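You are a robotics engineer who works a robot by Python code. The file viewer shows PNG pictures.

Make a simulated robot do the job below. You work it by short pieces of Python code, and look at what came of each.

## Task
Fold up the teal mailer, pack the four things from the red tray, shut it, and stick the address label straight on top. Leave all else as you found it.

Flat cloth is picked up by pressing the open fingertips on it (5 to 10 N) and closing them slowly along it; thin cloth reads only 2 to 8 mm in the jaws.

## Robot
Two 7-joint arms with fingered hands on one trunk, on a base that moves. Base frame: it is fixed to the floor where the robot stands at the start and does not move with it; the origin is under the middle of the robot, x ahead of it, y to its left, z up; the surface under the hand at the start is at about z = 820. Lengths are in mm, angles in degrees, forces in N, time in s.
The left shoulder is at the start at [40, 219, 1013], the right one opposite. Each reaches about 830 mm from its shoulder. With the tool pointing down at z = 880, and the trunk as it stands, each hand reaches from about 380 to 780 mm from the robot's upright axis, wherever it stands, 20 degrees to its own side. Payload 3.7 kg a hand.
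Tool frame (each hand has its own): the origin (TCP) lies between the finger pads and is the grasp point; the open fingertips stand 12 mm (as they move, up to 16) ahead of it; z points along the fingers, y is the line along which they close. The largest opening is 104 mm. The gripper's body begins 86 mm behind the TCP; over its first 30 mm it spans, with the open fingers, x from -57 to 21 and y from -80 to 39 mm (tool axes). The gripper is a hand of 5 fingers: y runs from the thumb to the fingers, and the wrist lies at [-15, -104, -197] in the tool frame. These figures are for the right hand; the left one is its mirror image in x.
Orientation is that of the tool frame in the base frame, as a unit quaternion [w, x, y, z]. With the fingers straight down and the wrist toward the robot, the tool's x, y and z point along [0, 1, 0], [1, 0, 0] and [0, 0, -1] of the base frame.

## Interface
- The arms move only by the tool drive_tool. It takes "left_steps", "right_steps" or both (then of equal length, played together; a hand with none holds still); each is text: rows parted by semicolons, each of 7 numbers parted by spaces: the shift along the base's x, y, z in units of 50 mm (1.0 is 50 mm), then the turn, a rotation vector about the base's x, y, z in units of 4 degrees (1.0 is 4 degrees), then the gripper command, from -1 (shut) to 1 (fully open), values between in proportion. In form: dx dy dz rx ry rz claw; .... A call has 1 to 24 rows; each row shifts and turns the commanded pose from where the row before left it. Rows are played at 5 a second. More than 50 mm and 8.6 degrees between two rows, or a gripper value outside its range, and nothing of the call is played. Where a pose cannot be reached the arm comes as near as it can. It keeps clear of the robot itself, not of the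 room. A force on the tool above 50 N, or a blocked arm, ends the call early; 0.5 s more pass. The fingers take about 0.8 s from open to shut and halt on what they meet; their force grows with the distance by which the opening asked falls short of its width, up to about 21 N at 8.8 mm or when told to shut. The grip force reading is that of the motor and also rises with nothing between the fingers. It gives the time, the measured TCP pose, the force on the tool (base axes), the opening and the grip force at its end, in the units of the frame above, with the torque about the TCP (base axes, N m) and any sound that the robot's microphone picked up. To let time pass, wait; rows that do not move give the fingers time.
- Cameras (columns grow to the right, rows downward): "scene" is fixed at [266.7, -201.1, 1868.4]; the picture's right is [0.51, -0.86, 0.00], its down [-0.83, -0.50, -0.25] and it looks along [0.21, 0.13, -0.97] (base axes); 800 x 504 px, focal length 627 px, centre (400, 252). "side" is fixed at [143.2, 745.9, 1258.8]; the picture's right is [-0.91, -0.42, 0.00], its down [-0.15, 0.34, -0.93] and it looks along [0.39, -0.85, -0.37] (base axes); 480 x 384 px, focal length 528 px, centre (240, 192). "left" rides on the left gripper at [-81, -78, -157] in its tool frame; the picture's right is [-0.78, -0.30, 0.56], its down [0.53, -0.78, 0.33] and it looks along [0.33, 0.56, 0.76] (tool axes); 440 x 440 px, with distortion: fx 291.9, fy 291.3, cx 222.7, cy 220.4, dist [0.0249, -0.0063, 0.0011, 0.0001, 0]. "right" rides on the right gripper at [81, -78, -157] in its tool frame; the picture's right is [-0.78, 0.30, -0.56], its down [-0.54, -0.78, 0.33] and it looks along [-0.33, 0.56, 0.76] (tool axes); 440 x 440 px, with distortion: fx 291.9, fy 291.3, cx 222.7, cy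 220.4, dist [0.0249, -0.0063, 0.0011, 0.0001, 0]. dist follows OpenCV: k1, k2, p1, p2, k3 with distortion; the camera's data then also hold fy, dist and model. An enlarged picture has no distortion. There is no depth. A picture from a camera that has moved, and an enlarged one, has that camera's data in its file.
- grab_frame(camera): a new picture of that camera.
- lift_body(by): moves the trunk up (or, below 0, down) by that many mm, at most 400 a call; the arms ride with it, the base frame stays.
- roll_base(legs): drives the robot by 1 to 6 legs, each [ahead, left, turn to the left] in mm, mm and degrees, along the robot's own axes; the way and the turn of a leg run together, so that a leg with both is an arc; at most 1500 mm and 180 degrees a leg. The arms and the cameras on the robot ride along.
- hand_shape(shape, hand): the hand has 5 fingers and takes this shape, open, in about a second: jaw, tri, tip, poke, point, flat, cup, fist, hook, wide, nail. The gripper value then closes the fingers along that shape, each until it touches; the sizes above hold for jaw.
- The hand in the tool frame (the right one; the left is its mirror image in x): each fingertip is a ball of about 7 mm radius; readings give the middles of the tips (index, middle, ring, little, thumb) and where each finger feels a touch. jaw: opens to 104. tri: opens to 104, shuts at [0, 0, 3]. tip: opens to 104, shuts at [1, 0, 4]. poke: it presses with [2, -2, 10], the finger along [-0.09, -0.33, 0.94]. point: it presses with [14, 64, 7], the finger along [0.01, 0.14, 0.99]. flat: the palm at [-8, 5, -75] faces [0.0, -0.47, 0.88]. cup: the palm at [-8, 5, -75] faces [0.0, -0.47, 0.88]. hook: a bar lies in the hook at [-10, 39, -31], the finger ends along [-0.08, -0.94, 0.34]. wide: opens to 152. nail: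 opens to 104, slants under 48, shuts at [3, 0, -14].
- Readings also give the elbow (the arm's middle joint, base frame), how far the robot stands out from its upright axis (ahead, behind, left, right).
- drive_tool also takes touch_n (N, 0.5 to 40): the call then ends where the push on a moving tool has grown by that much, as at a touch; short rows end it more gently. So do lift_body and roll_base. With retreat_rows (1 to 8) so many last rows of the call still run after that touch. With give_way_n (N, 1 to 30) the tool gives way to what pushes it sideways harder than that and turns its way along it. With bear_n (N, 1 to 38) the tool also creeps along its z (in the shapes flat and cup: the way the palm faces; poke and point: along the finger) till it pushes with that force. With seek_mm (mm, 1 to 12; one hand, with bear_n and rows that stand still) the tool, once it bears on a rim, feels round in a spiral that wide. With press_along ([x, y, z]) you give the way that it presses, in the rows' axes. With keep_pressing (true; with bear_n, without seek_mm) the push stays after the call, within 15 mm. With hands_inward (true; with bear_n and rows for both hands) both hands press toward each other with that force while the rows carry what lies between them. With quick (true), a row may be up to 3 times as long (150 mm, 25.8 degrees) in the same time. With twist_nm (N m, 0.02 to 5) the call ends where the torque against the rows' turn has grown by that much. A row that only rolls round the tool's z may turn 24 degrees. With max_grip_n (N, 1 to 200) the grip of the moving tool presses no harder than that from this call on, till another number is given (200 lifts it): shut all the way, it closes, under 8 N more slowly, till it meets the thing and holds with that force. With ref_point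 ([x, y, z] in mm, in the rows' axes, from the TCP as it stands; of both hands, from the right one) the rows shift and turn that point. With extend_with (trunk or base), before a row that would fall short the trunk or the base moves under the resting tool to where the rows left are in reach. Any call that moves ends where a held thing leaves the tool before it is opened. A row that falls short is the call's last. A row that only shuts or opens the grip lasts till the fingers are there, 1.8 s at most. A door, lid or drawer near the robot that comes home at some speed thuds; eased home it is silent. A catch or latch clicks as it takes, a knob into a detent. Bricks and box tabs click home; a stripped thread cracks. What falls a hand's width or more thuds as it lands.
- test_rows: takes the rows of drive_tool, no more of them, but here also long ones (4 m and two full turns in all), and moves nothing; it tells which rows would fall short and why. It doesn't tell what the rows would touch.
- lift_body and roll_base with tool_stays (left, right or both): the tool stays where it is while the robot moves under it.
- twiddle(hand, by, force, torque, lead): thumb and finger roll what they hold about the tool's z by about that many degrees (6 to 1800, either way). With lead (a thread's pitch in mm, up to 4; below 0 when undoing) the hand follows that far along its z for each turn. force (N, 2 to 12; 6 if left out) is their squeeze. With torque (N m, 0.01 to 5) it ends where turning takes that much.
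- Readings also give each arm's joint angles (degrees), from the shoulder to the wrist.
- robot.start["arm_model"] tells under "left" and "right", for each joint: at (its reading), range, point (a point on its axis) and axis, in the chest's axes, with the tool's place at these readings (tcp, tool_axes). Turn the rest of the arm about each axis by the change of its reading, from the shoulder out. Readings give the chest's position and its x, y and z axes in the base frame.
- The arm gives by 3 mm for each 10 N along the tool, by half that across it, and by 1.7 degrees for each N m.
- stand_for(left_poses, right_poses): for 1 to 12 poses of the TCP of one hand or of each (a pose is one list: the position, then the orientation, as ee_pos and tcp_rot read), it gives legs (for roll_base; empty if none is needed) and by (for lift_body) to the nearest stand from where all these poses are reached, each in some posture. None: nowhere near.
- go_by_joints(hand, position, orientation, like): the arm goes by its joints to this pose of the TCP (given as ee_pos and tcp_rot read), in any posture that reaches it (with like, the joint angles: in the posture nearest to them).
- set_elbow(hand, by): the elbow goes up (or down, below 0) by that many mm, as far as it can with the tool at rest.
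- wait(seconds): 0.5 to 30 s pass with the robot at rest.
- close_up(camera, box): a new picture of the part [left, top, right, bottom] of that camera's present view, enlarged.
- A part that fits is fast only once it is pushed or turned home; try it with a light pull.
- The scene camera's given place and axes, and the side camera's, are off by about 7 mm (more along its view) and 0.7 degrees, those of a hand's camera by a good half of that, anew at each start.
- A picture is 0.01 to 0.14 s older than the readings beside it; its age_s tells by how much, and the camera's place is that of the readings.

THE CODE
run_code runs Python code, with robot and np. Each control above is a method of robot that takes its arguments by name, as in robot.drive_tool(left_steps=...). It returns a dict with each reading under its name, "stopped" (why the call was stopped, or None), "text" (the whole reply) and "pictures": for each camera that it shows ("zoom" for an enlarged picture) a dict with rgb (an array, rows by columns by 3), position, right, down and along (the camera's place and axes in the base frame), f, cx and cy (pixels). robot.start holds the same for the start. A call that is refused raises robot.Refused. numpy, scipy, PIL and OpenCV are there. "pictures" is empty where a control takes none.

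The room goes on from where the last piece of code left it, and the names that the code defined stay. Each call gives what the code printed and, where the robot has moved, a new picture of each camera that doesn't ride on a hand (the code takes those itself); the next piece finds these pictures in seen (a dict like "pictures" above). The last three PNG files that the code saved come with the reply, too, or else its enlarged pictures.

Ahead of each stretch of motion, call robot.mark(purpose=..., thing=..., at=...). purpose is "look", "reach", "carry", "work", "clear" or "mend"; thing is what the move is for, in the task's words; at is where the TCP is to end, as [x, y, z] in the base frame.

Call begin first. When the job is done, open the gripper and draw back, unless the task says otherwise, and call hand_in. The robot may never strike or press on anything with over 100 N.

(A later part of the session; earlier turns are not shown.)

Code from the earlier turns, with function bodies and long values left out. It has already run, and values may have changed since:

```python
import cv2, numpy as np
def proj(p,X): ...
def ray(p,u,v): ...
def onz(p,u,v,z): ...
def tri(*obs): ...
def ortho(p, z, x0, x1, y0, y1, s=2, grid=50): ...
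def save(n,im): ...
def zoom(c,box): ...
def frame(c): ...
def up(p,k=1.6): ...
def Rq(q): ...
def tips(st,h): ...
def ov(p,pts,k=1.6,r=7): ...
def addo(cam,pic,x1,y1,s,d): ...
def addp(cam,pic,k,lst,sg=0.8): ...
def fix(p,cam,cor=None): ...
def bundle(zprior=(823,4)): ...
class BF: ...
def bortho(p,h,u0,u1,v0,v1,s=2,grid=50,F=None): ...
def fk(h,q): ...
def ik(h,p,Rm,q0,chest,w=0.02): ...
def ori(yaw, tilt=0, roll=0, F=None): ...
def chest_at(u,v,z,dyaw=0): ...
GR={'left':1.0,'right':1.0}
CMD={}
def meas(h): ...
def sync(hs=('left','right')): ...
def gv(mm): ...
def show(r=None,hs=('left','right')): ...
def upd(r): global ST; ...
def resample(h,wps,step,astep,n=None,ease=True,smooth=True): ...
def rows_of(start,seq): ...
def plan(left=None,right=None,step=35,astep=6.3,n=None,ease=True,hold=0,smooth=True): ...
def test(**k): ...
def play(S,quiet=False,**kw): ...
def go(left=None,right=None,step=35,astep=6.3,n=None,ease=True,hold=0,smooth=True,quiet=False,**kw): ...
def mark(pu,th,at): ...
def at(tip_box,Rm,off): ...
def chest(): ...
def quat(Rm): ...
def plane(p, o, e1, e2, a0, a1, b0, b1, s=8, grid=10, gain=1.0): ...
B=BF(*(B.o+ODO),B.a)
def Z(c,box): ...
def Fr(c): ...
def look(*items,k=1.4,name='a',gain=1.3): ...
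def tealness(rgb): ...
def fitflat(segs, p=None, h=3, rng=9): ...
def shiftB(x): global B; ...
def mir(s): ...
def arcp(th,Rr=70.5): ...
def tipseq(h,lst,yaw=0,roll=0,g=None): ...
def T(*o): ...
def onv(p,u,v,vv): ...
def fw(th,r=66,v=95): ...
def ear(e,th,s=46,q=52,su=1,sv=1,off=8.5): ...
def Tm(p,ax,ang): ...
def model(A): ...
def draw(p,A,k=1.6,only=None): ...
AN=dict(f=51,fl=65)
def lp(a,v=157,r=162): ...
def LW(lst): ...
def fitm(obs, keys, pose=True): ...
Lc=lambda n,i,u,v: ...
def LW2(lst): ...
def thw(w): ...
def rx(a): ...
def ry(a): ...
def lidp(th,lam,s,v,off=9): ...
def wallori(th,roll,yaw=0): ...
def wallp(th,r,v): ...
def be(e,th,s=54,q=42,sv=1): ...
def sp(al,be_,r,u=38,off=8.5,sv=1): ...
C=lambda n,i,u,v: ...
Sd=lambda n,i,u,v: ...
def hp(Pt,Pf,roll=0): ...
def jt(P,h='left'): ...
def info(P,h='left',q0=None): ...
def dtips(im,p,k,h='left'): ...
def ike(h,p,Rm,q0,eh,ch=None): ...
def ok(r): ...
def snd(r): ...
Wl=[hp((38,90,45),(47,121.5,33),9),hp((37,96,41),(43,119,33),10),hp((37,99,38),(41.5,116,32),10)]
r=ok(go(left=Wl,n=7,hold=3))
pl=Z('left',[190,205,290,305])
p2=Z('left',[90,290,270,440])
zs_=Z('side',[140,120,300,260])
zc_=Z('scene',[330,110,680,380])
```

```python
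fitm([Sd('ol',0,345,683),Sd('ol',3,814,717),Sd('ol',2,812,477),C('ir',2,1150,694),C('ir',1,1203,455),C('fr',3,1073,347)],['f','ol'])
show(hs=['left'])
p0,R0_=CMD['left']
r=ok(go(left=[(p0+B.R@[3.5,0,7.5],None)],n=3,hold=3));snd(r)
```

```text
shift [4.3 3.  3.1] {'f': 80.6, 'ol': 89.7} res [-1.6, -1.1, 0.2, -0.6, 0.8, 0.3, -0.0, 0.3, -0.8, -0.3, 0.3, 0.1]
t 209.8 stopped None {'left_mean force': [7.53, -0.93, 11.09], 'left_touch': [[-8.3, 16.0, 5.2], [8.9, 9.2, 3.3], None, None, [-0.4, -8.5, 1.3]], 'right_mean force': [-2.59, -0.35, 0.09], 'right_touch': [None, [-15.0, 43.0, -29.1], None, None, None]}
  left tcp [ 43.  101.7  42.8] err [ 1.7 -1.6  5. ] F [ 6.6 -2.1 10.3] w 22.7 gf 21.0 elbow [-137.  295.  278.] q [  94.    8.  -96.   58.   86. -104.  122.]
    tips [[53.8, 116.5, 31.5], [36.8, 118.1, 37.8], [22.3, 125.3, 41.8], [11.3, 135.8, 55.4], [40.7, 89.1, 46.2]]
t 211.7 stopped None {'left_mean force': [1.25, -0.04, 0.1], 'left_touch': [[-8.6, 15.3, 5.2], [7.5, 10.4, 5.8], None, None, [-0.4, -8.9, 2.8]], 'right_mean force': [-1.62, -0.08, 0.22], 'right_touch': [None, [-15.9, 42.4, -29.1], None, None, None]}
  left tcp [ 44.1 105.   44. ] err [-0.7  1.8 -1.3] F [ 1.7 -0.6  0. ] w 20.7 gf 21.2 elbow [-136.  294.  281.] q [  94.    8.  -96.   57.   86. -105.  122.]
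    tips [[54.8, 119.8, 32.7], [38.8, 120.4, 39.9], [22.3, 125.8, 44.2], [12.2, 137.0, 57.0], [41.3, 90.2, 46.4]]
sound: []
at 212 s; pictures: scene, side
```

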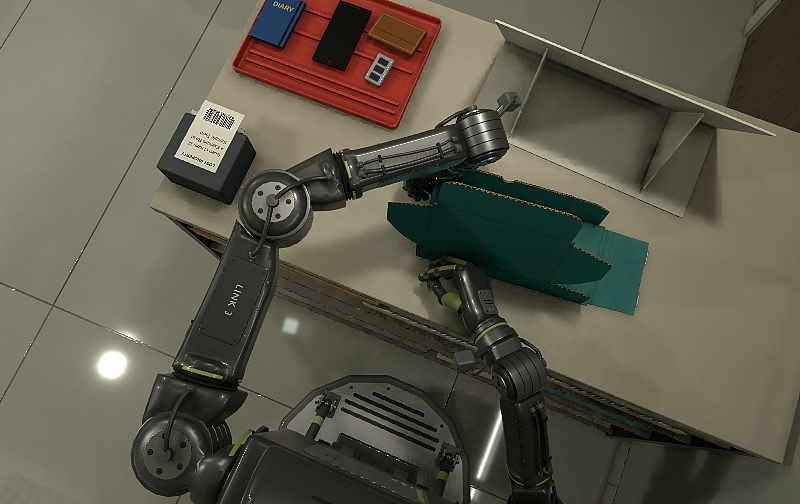

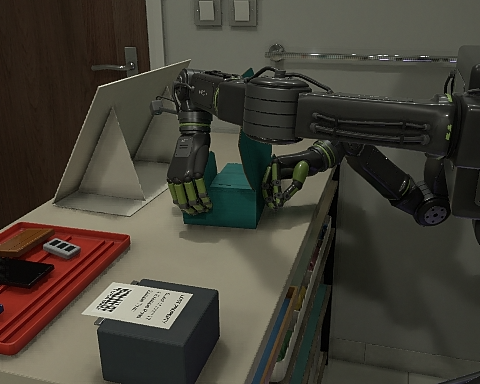

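```python
sync(['left']);GR['left']=gv(21)
Wl=[hp((42,88,49),(51,121.5,35),10),hp((43,86,52),(62,123,38),8),hp((46,82,58),(78,123,42),6),hp((48,81,60),(86,118,43),5),hp((49,81,60),(85,110,43),5),hp((50,83,57),(77,110,43),5)]
for P in Wl: info(P)
mark('mend','front wall of the mailer',Wl[-1][0])
r=ok(go(left=Wl,n=14,hold=2));show(hs=['right']);snd(r)
pl=Fr('left');save('a',np.clip(255*(up(pl,2)/255.)**.6*1.2,0,255))
zs_=Z('side',[140,120,300,260]);zc_=Z('scene',[330,110,680,380]);AN.update(f=88,sl=70,il=72)
save('b',np.clip(draw(zc_,AN,1.8)*1.5,0,255));save('c',np.clip(draw(zs_,AN,2.4)*1.8,0,255))
```

```text
w 23 [[56, 119, 34], [40, 125, 36], [26, 132, 42], [16, 141, 58], [42, 88, 49], [60, 79, 266], [146, 59, 204]] q [93, 9, -95, 56, 88, -104, 122] e 0.0 elb [-133.  299.  275.]
w 30 [[67, 120, 37], [52, 128, 39], [40, 138, 44], [30, 148, 61], [43, 86, 52], [48, 68, 268], [131, 34, 209]] q [95, 9, -97, 59, 84, -101, 114] e 0.0 elb [-133.  298.  282.]
w 40 [[82, 119, 41], [69, 130, 42], [58, 142, 47], [50, 153, 63], [46, 82, 58], [42, 67, 272], [120, 19, 217]] q [96, 9, -98, 61, 81, -98, 106] e 0.0 elb [-134.  302.  287.]
w 42 [[90, 114, 42], [78, 126, 43], [69, 139, 48], [62, 152, 64], [48, 81, 60], [42, 71, 274], [113, 12, 220]] q [96, 10, -98, 62, 80, -95, 99] e 0.0 elb [-134.  306.  288.]
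w 35 [[88, 105, 42], [78, 119, 43], [70, 133, 48], [65, 147, 63], [49, 81, 60], [46, 76, 276], [110, 9, 221]] q [95, 10, -97, 61, 81, -93, 92] e 0.0 elb [-134.  307.  286.]
w 27 [[81, 106, 42], [69, 118, 43], [60, 131, 48], [53, 144, 63], [50, 83, 57], [45, 75, 274], [116, 15, 220]] q [95, 10, -97, 61, 81, -95, 99] e 0.0 elb [-134.  307.  285.]
t 215.4 stopped None {'left_mean force': [2.54, -0.37, 2.75], 'left_touch': [[-8.7, 21.1, 4.9], None, None, None, [2.1, -13.7, 3.6]], 'right_mean force': [-0.95, 0.16, 0.7], 'right_touch': [None, None, [-33.9, 37.2, -40.2], None, None]}
  left tcp [66.4 96.  55.5] err [ 2.  -1.1  2.7] F [ 2.6 -1.   2.5] w 28.7 gf 2.8 elbow [-135.  303.  286.] q [ 96.  10. -96.  61.  82. -95.  99.]
    tips [[86.6, 107.5, 42.2], [70.0, 115.2, 46.7], [59.4, 128.2, 51.0], [53.1, 141.9, 63.6], [53.4, 83.3, 59.7]]
t 215.4 stopped None {'left_mean force': [2.54, -0.37, 2.75], 'left_touch': [[-8.7, 21.1, 4.9], None, None, None, [2.1, -13.7, 3.6]], 'right_mean force': [-0.95, 0.16, 0.7], 'right_touch': [None, None, [-33.9, 37.2, -40.2], None, None]}
  right tcp [-114.5   87.1   48.1] err [0.2 0.9 0.1] F [-1.9 -0.3 -0.2] w 0.2 gf 21.7 elbow [-439. -200.  -44.] q [  9.  13. -24. 129.  37. -61.  34.]
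    tips [[-115.5, 91.8, 48.7], [-105.2, 84.1, 38.6], [-103.0, 70.6, 30.4], [-96.9, 52.2, 27.8], [-110.1, 84.5, 44.9]]
sound: []
at 216 s; pictures: scene, side, a.png, b.png, c.png
```

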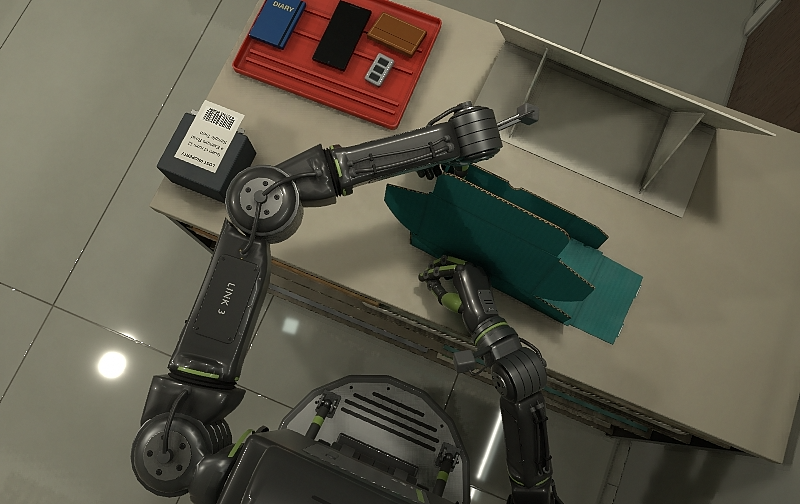

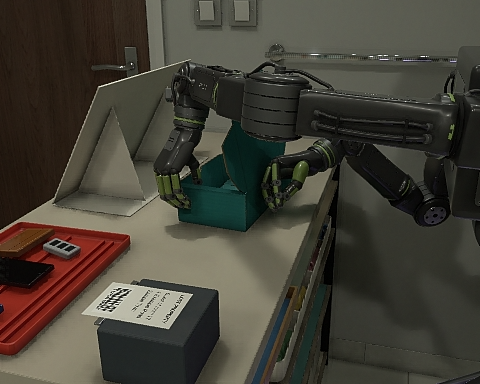

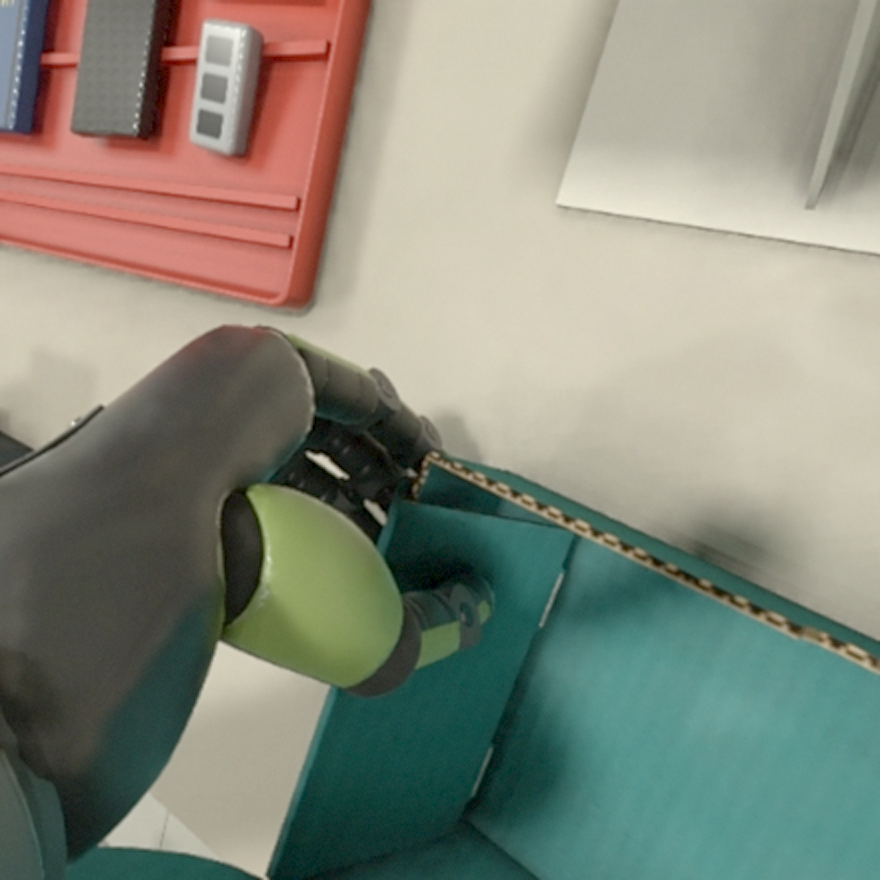

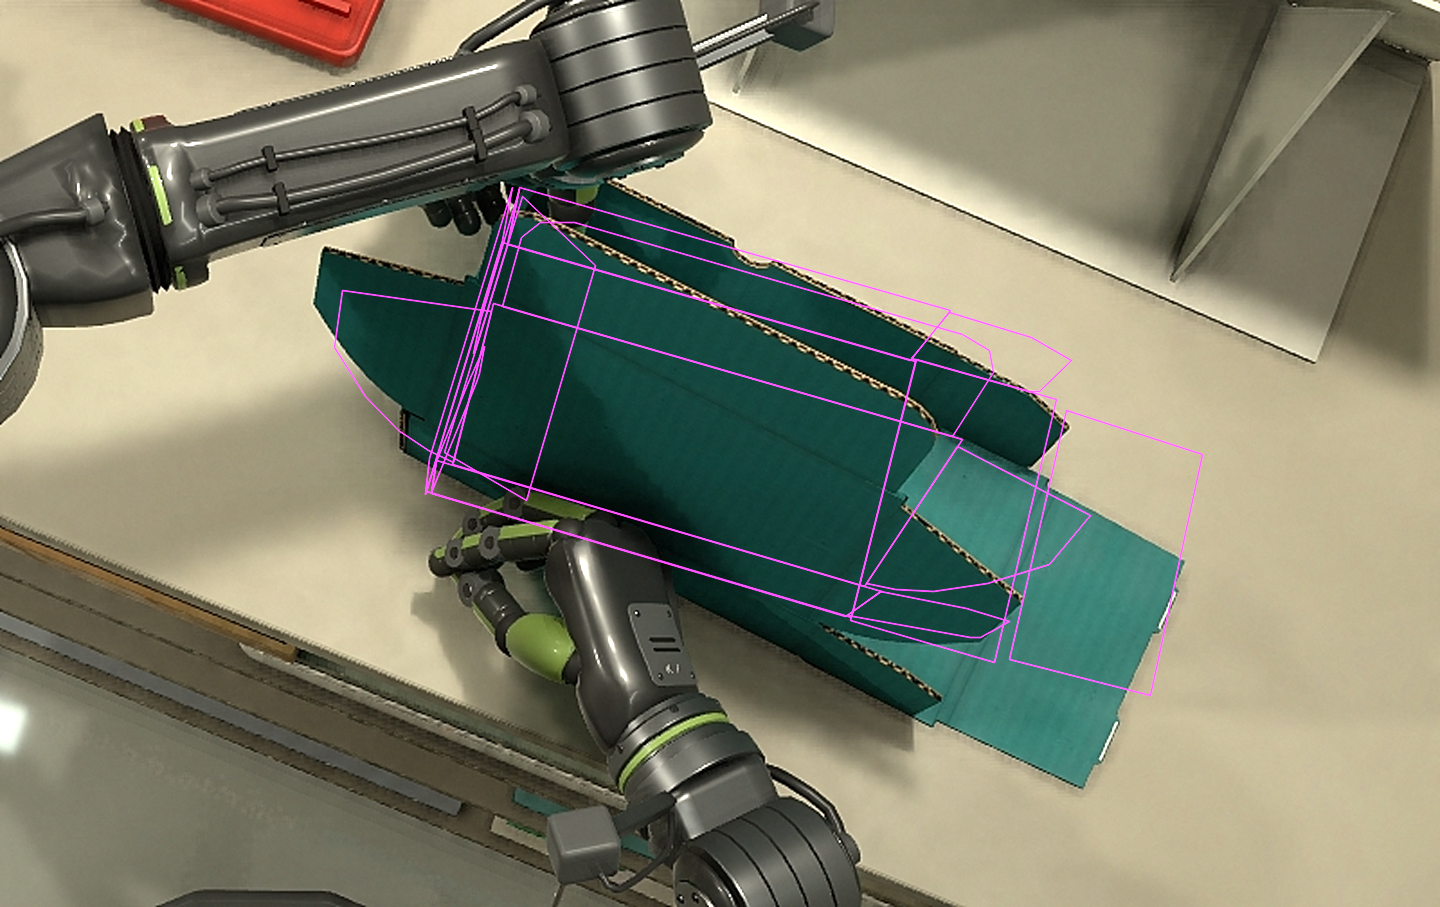

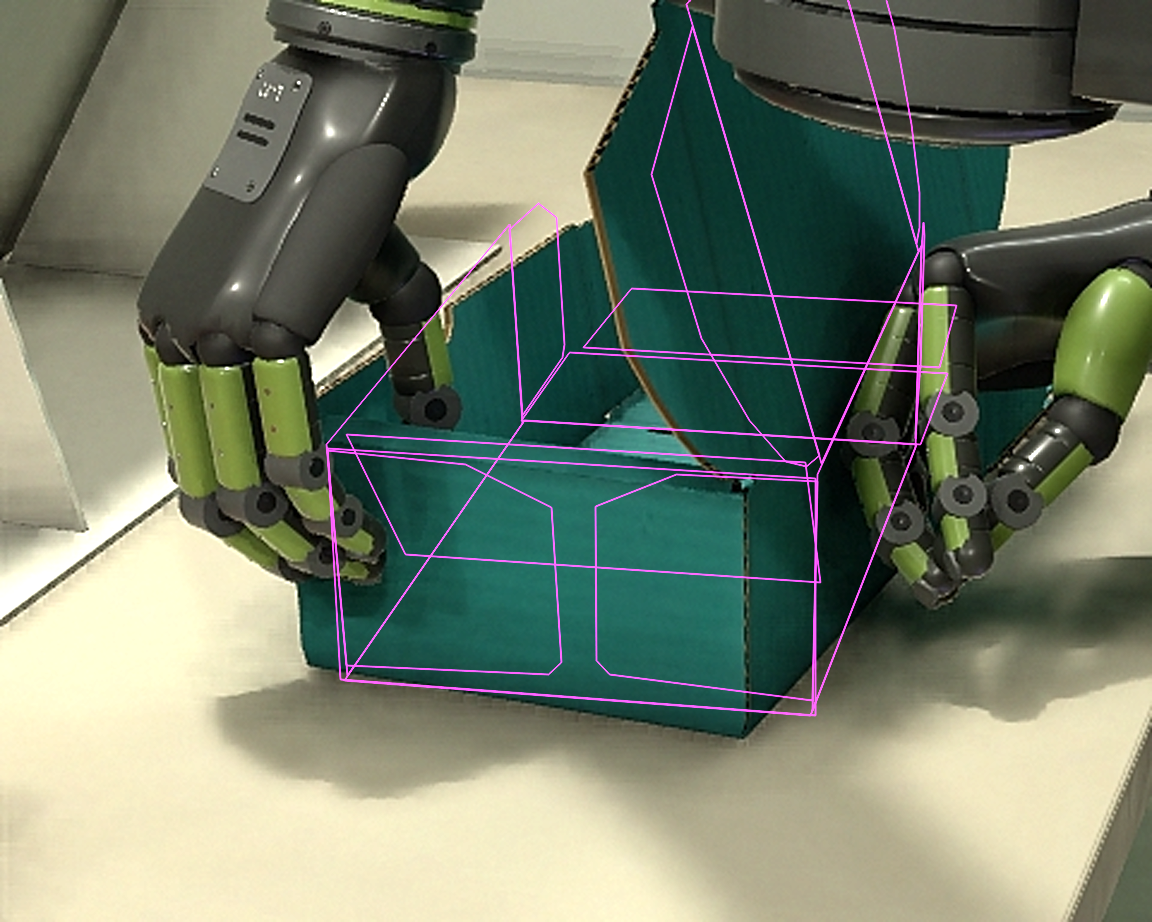

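```python
fitm([Sd('ol',0,308,664),Sd('ol',3,743,737),Sd('ol',2,744,494),C('ir',2,1084,787),C('ir',1,1184,562),C('fr',3,1068,428),C('or',2,933,726),C('ol',3,403,452)],['f','ol'])
show()
save('b',dtips(np.clip(draw(zc_,AN,1.8)*1.5,0,255).astype(np.uint8),zc_,1.8));save('c',dtips(np.clip(draw(zs_,AN,2.4)*1.8,0,255).astype(np.uint8),zs_,2.4))
pl=Z('left',[170,195,280,305]);save('a',dtips(np.clip(255*(up(pl,2)/255.)**.55*1.3,0,255).astype(np.uint8),pl,2))
print(B.o,B.a)
```

```text
shift [ -5.6   5.2 -11.1] {'f': 81.4, 'ol': 90.5} res [-1.4, -0.9, 0.6, -0.5, 0.1, 0.2, -0.7, 0.3, -0.1, -0.7, 0.7, 0.2, -0.2, -0.2, 0.0, 0.5]
t 215.4 stopped None {'left_mean force': [2.54, -0.37, 2.75], 'left_touch': [[-8.7, 21.1, 4.9], None, None, None, [2.1, -13.7, 3.6]], 'right_mean force': [-0.95, 0.16, 0.7], 'right_touch': [None, None, [-33.9, 37.2, -40.2], None, None]}
  left tcp [ 53.2 102.9  55.5] err [ 2.2 -0.7  2.7] F [ 2.8 -0.5  2.5] w 28.7 gf 2.8 elbow [-184.  267.  286.] q [ 96.  10. -96.  61.  82. -95.  99.]
    tips [[70.7, 118.1, 42.2], [52.9, 122.5, 46.7], [40.0, 133.2, 51.0], [31.3, 145.5, 63.6], [42.8, 88.0, 59.7]]
  right tcp [-122.7   59.4   48.1] err [-0.   0.9  0.1] F [-1.8 -0.6 -0.2] w 0.2 gf 21.7 elbow [-386. -285.  -43.] q [  9.  13. -24. 129.  37. -61.  34.]
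    tips [[-124.6, 63.8, 48.7], [-112.9, 58.2, 38.6], [-108.2, 45.5, 30.4], [-98.7, 28.5, 27.8], [-117.9, 57.7, 44.9]]
[ 590.3 -196.1  818.3] 2.3822626661058024
at 216 s; pictures: b.png, c.png, a.png
```

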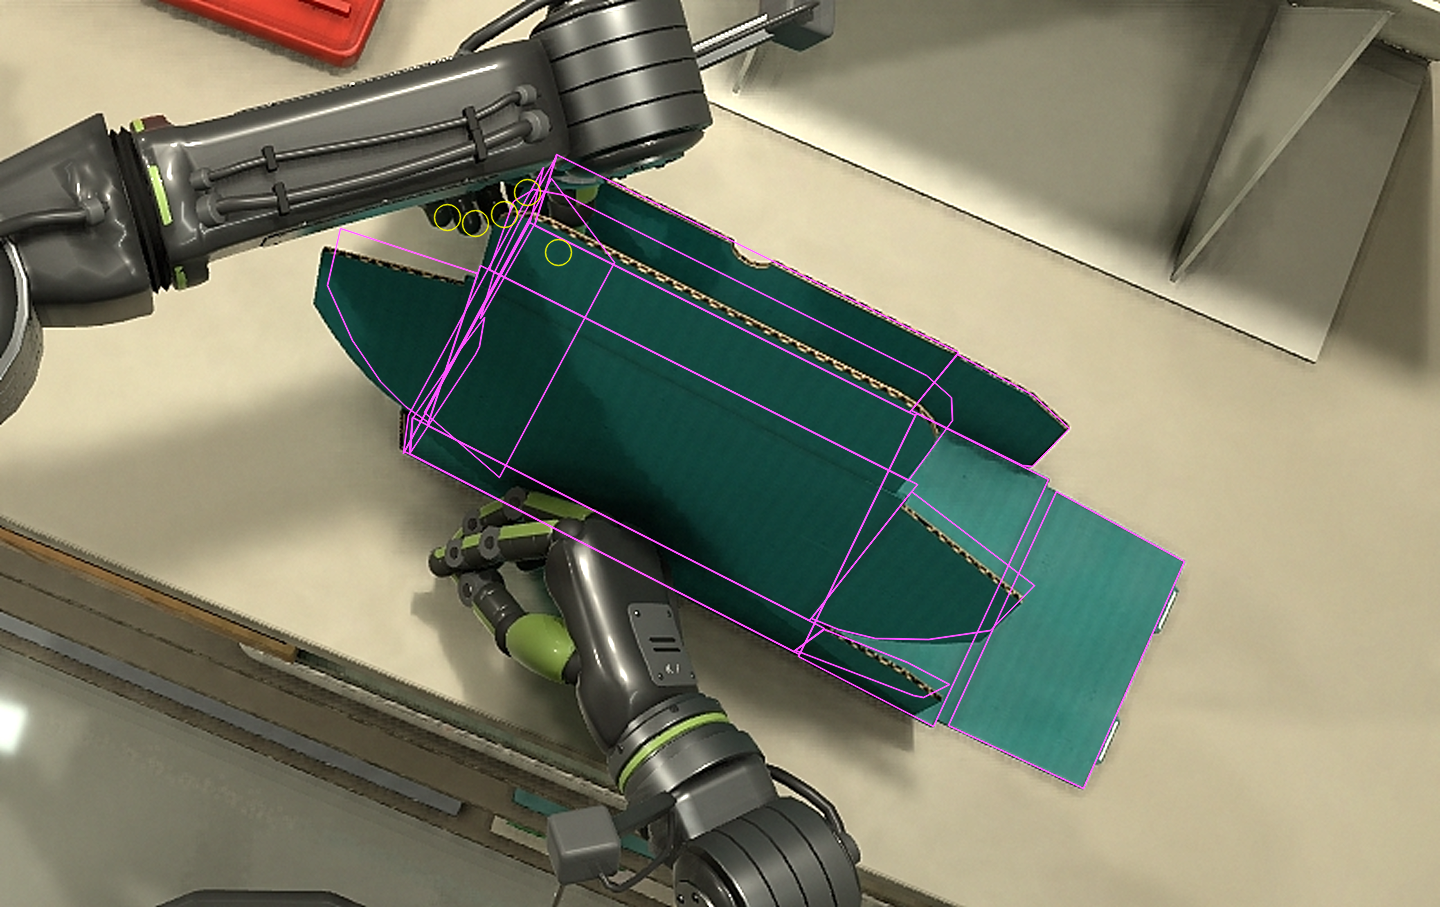

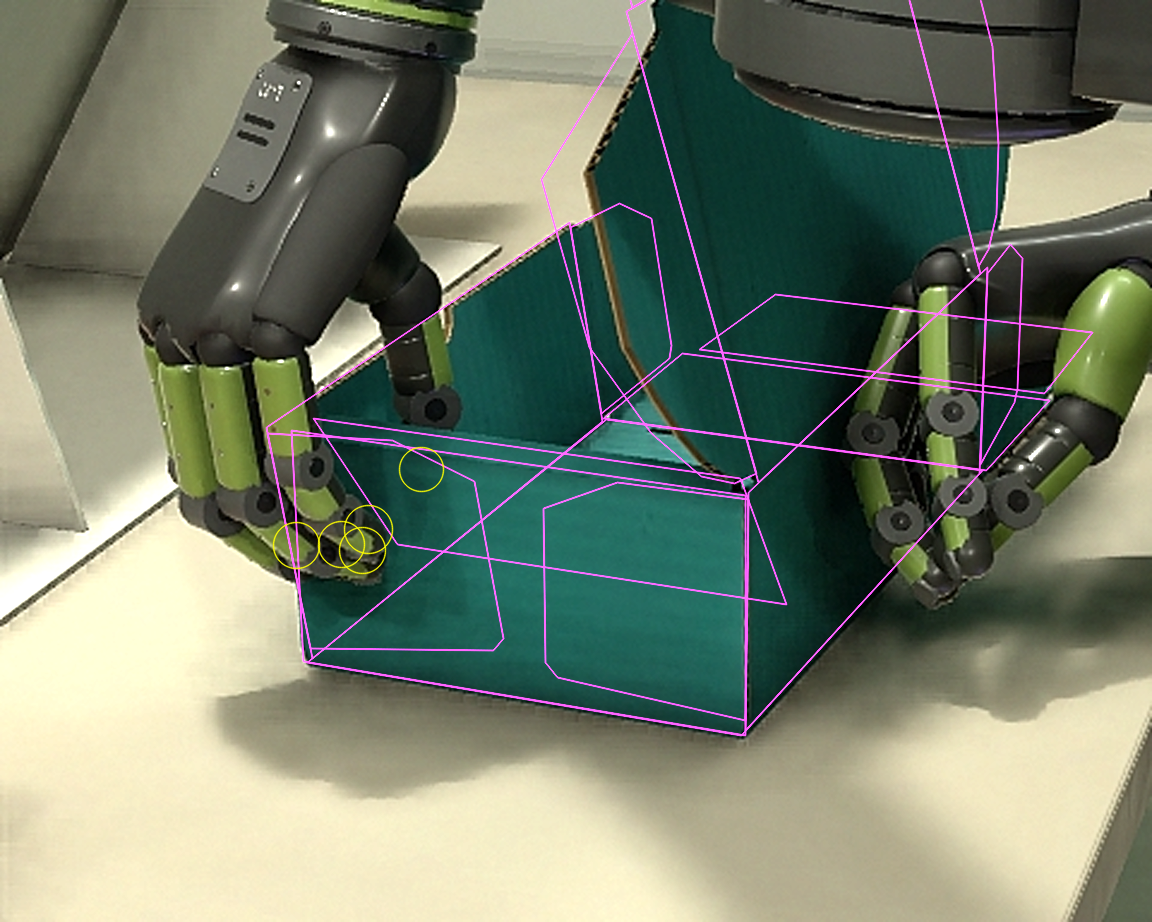

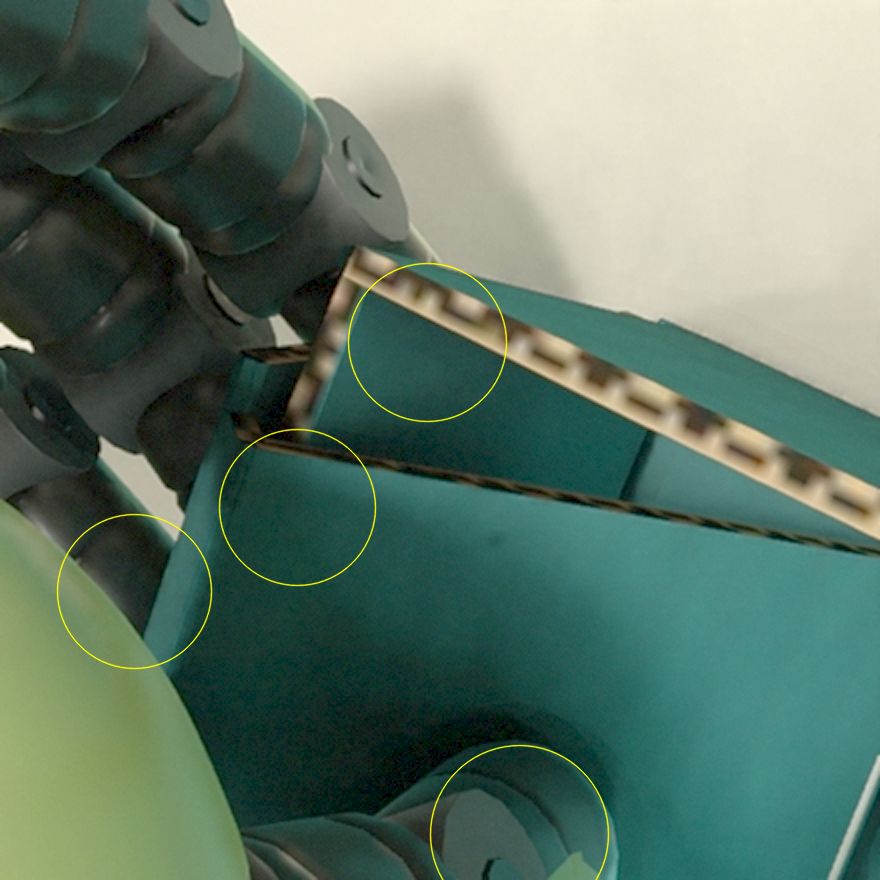

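```python
Wl=[hp((43,86,62),(67,124,43),5),hp((43,83,67),(78,127,43),4),hp((43,82,70),(94,124,44),3)]
for P in Wl: info(P)
mark('mend','front wall of the mailer',Wl[-1][0])
r=ok(go(left=Wl,n=7,hold=2));show(hs=['right'])
def views(box=(330,110,680,380),h='left'):
    global zs_,zc_
    zs_=Z('side',[140,120,300,260]);zc_=Z('scene',list(box))
    save('b',dtips(np.clip(draw(zc_,AN,1.8)*1.5,0,255).astype(np.uint8),zc_,1.8,h));save('c',dtips(np.clip(draw(zs_,AN,2.4)*1.8,0,255).astype(np.uint8),zs_,2.4,h))
def hv(h='left',box=None):
    pl=Z(h,box) if box else Fr(h);save('a',np.clip(255*(up(pl,2)/255.)**.6*1.2,0,255));return pl
pl=hv();views()
```

```text
w 35 [[72, 120, 42], [58, 130, 43], [46, 141, 48], [37, 153, 63], [43, 86, 62], [48, 89, 278], [128, 44, 223]] q [95, 10, -95, 57, 83, -95, 97] e 0.0 elb [-184.  269.  283.]
w 47 [[82, 123, 42], [69, 134, 43], [58, 146, 47], [51, 159, 62], [43, 83, 67], [49, 92, 280], [125, 39, 227]] q [95, 10, -95, 57, 83, -93, 91] e 0.0 elb [-184.  270.  283.]
w 57 [[98, 119, 43], [87, 132, 44], [79, 147, 48], [73, 161, 63], [43, 82, 70], [48, 92, 282], [113, 24, 230]] q [95, 10, -95, 57, 81, -89, 80] e 0.0 elb [-184.  271.  285.]
t 217.8 stopped None {'left_mean force': [0.12, -0.76, 0.87], 'left_touch': [None, None, None, None, [1.8, -35.7, 7.9]], 'right_mean force': [-0.03, 0.05, 0.17]}
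  left tcp [ 67.1 104.   62.5] err [-2.3  0.4  2.7] F [ 0.4 -0.2  1.6] w 58.3 gf 0.0 elbow [-182.  271.  292.] q [ 96.  10. -96.  57.  82. -89.  80.]
    tips [[94.9, 119.3, 46.2], [83.9, 133.1, 45.8], [75.4, 146.6, 50.9], [71.2, 162.5, 60.8], [38.5, 80.5, 73.6]]
t 217.8 stopped None {'left_mean force': [0.12, -0.76, 0.87], 'left_touch': [None, None, None, None, [1.8, -35.7, 7.9]], 'right_mean force': [-0.03, 0.05, 0.17]}
  right tcp [-122.7   59.3   48.1] err [-0.   0.8  0.1] F [0.  0.2 0.6] w 0.2 gf 21.0 elbow [-386. -285.  -43.] q [  9.  13. -24. 129.  38. -61.  34.]
    tips [[-124.6, 63.7, 48.7], [-113.0, 58.2, 38.6], [-108.2, 45.4, 30.4], [-98.7, 28.5, 27.7], [-117.9, 57.6, 44.9]]
at 218 s; pictures: scene, side, a.png, b.png, c.png
```

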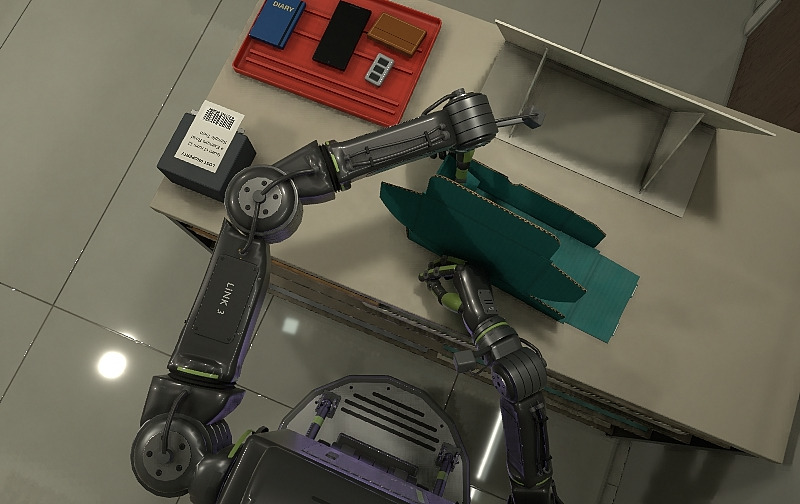

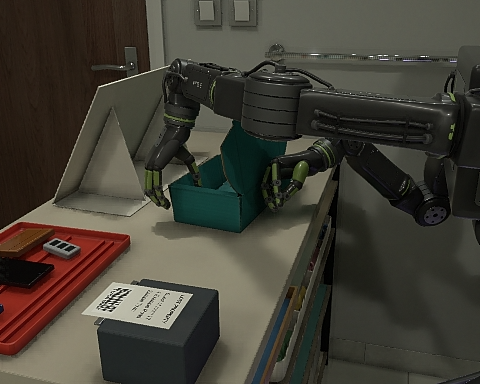

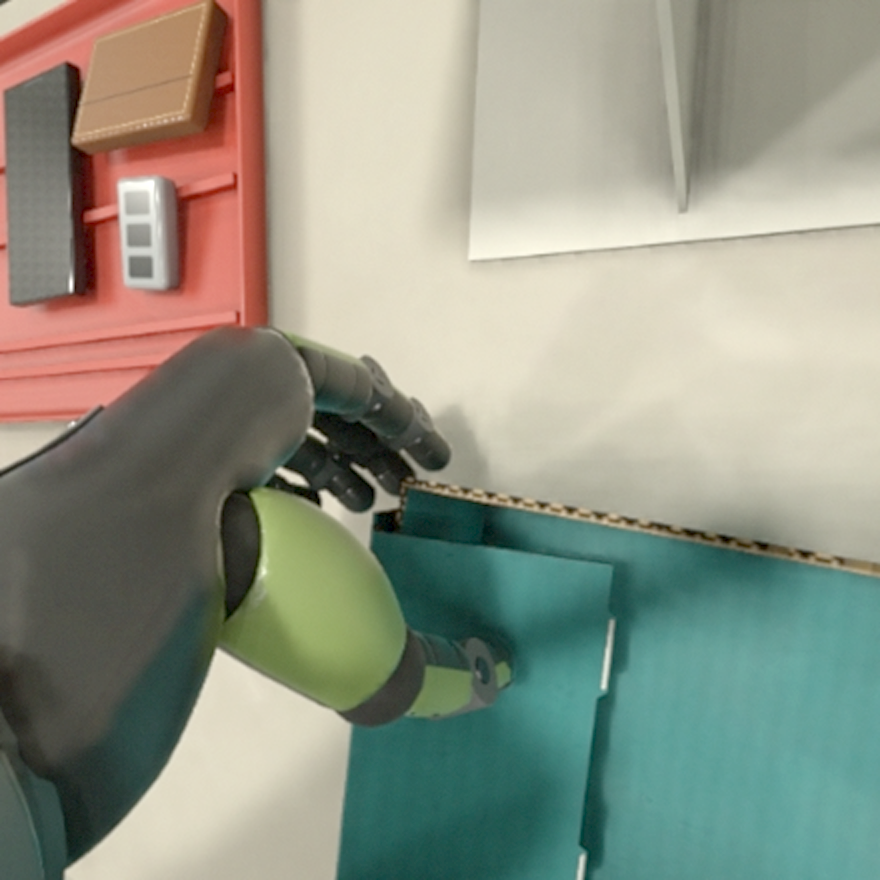

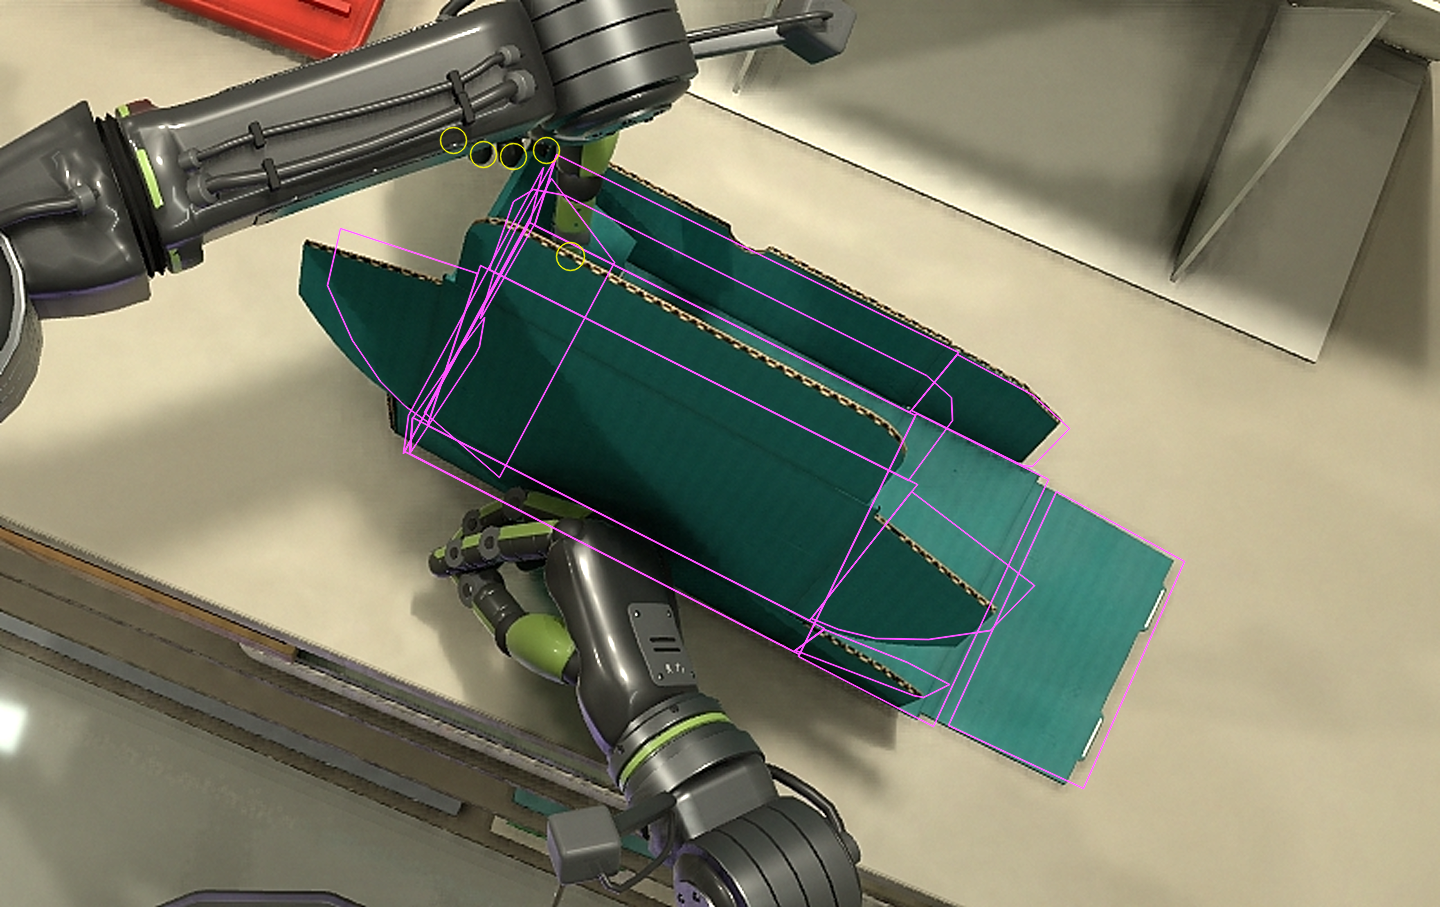

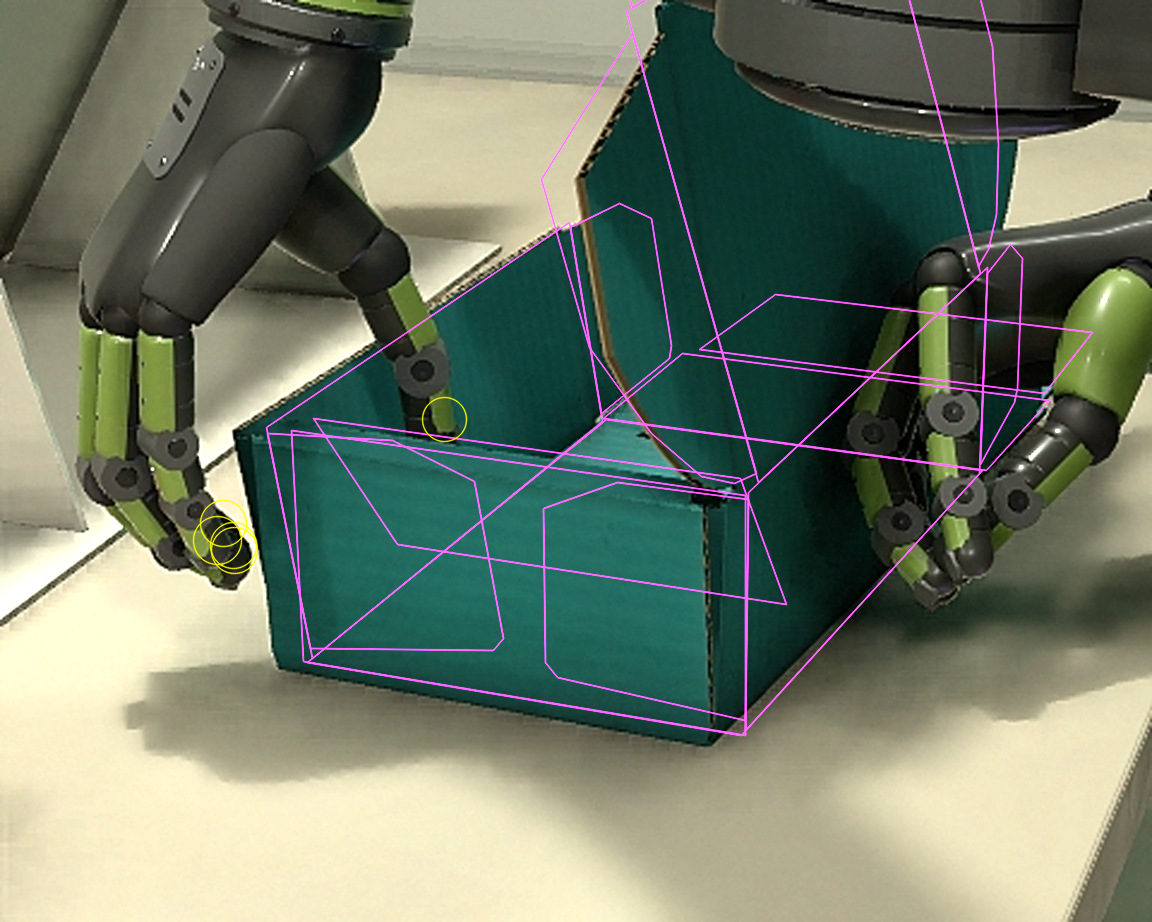

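```python
fitm([Sd('ol',0,277,667),Sd('ol',3,711,744),Sd('ol',2,704,503),Sd('f',1,235,432),C('ir',2,1066,783),C('ir',1,1173,559),C('fr',3,1061,421),C('or',2,919,718),C('ol',3,391,433)],['f','ol'])
show();print(B.o,B.a)
```

```text
shift [ 4.4  6.9 -1.3] {'f': 80.4, 'ol': 88.3} res [-0.6, -0.9, 0.3, -0.2, 0.6, 0.7, -0.3, -0.8, -0.1, -0.2, -0.2, -0.2, -0.1, 0.3, -1.0, -0.3, 2.0, 0.5]
t 217.8 stopped None {'left_mean force': [0.12, -0.76, 0.87], 'left_touch': [None, None, None, None, [1.8, -35.7, 7.9]], 'right_mean force': [-0.03, 0.05, 0.17]}
  left tcp [60.5 98.4 62.5] err [-2.3  0.3  2.7] F [ 0.4 -0.2  1.6] w 58.3 gf 0.0 elbow [-193.  260.  292.] q [ 96.  10. -96.  57.  82. -89.  80.]
    tips [[87.9, 114.4, 46.2], [76.6, 127.9, 45.8], [67.8, 141.2, 50.9], [63.3, 157.1, 60.8], [32.4, 74.3, 73.6]]
  right tcp [-128.3   49.5   48.1] err [-0.   0.8  0.1] F [0.  0.2 0.6] w 0.2 gf 21.0 elbow [-384. -301.  -44.] q [  9.  13. -24. 129.  38. -61.  34.]
    tips [[-130.3, 53.8, 48.7], [-118.5, 48.6, 38.6], [-113.4, 35.9, 30.4], [-103.5, 19.2, 27.7], [-123.4, 47.9, 44.9]]
[ 594.4 -188.9  818.3] 1.079910370405844
at 218 s; pictures: none, as the robot has not moved
```

```python
Wl=[hp((40,76,70),(90,116,44),3),hp((41,77,68),(87,108,44),4),hp((47,81,62),(77,109.5,43),5)]
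for P in Wl: info(P)
mark('work','front wall of the mailer',Wl[-1][0])
r=ok(go(left=Wl,right=[(B.w([-131,75,48]),None),(B.w([-128,85,48]),None),(B.w([-119.5,88,48]),None)],n=9,hold=2));snd(r)
AN.update(f=89,ol=89);pl=hv();views()
```

```text
w 55 [[93, 111, 43], [83, 125, 44], [75, 139, 48], [70, 154, 63], [40, 76, 70], [46, 86, 282], [110, 18, 230]] q [95, 9, -96, 55, 82, -88, 77] e 0.0 elb [-194.  256.  285.]
w 46 [[90, 103, 43], [81, 117, 44], [74, 132, 48], [71, 147, 63], [41, 77, 68], [50, 85, 281], [107, 10, 228]] q [95, 8, -95, 53, 83, -88, 70] e 0.0 elb [-192.  250.  284.]
w 32 [[81, 105, 42], [69, 117, 43], [61, 131, 47], [55, 146, 63], [47, 81, 62], [56, 86, 278], [122, 22, 223]] q [94, 7, -95, 50, 83, -91, 78] e 0.0 elb [-191.  244.  281.]
t 220.8 stopped None {'left_mean force': [4.72, 1.06, 2.65], 'left_touch': [[-3.4, 20.0, 5.0], [13.0, 25.3, 7.1], None, None, [1.9, -19.8, 5.5]], 'right_mean force': [-5.19, -1.99, 0.5], 'right_touch': [None, None, [-35.3, 36.6, -34.6], None, None]}
  left tcp [63.9 94.  57.5] err [ 0.8 -2.   2.3] F [5.1 1.2 1.6] w 36.1 gf 4.8 elbow [-196.  246.  283.] q [ 95.   7. -95.  50.  84. -91.  78.]
    tips [[83.8, 103.7, 43.3], [74.8, 118.7, 42.8], [58.8, 128.2, 50.9], [55.0, 142.6, 62.0], [48.0, 78.3, 65.5]]
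  right tcp [-120.6   88.8   48.8] err [-1.1  0.8  0.8] F [-4.1 -1.3  0. ] w 0.2 gf 20.9 elbow [-355. -288.  -36.] q [ 15.  12. -33. 125.  30. -58.  42.]
    tips [[-122.6, 93.2, 49.4], [-110.8, 87.8, 39.3], [-107.7, 73.7, 30.8], [-96.1, 58.4, 28.5], [-115.8, 87.2, 45.6]]
sound: []
at 221 s; pictures: scene, side, a.png, b.png, c.png
```

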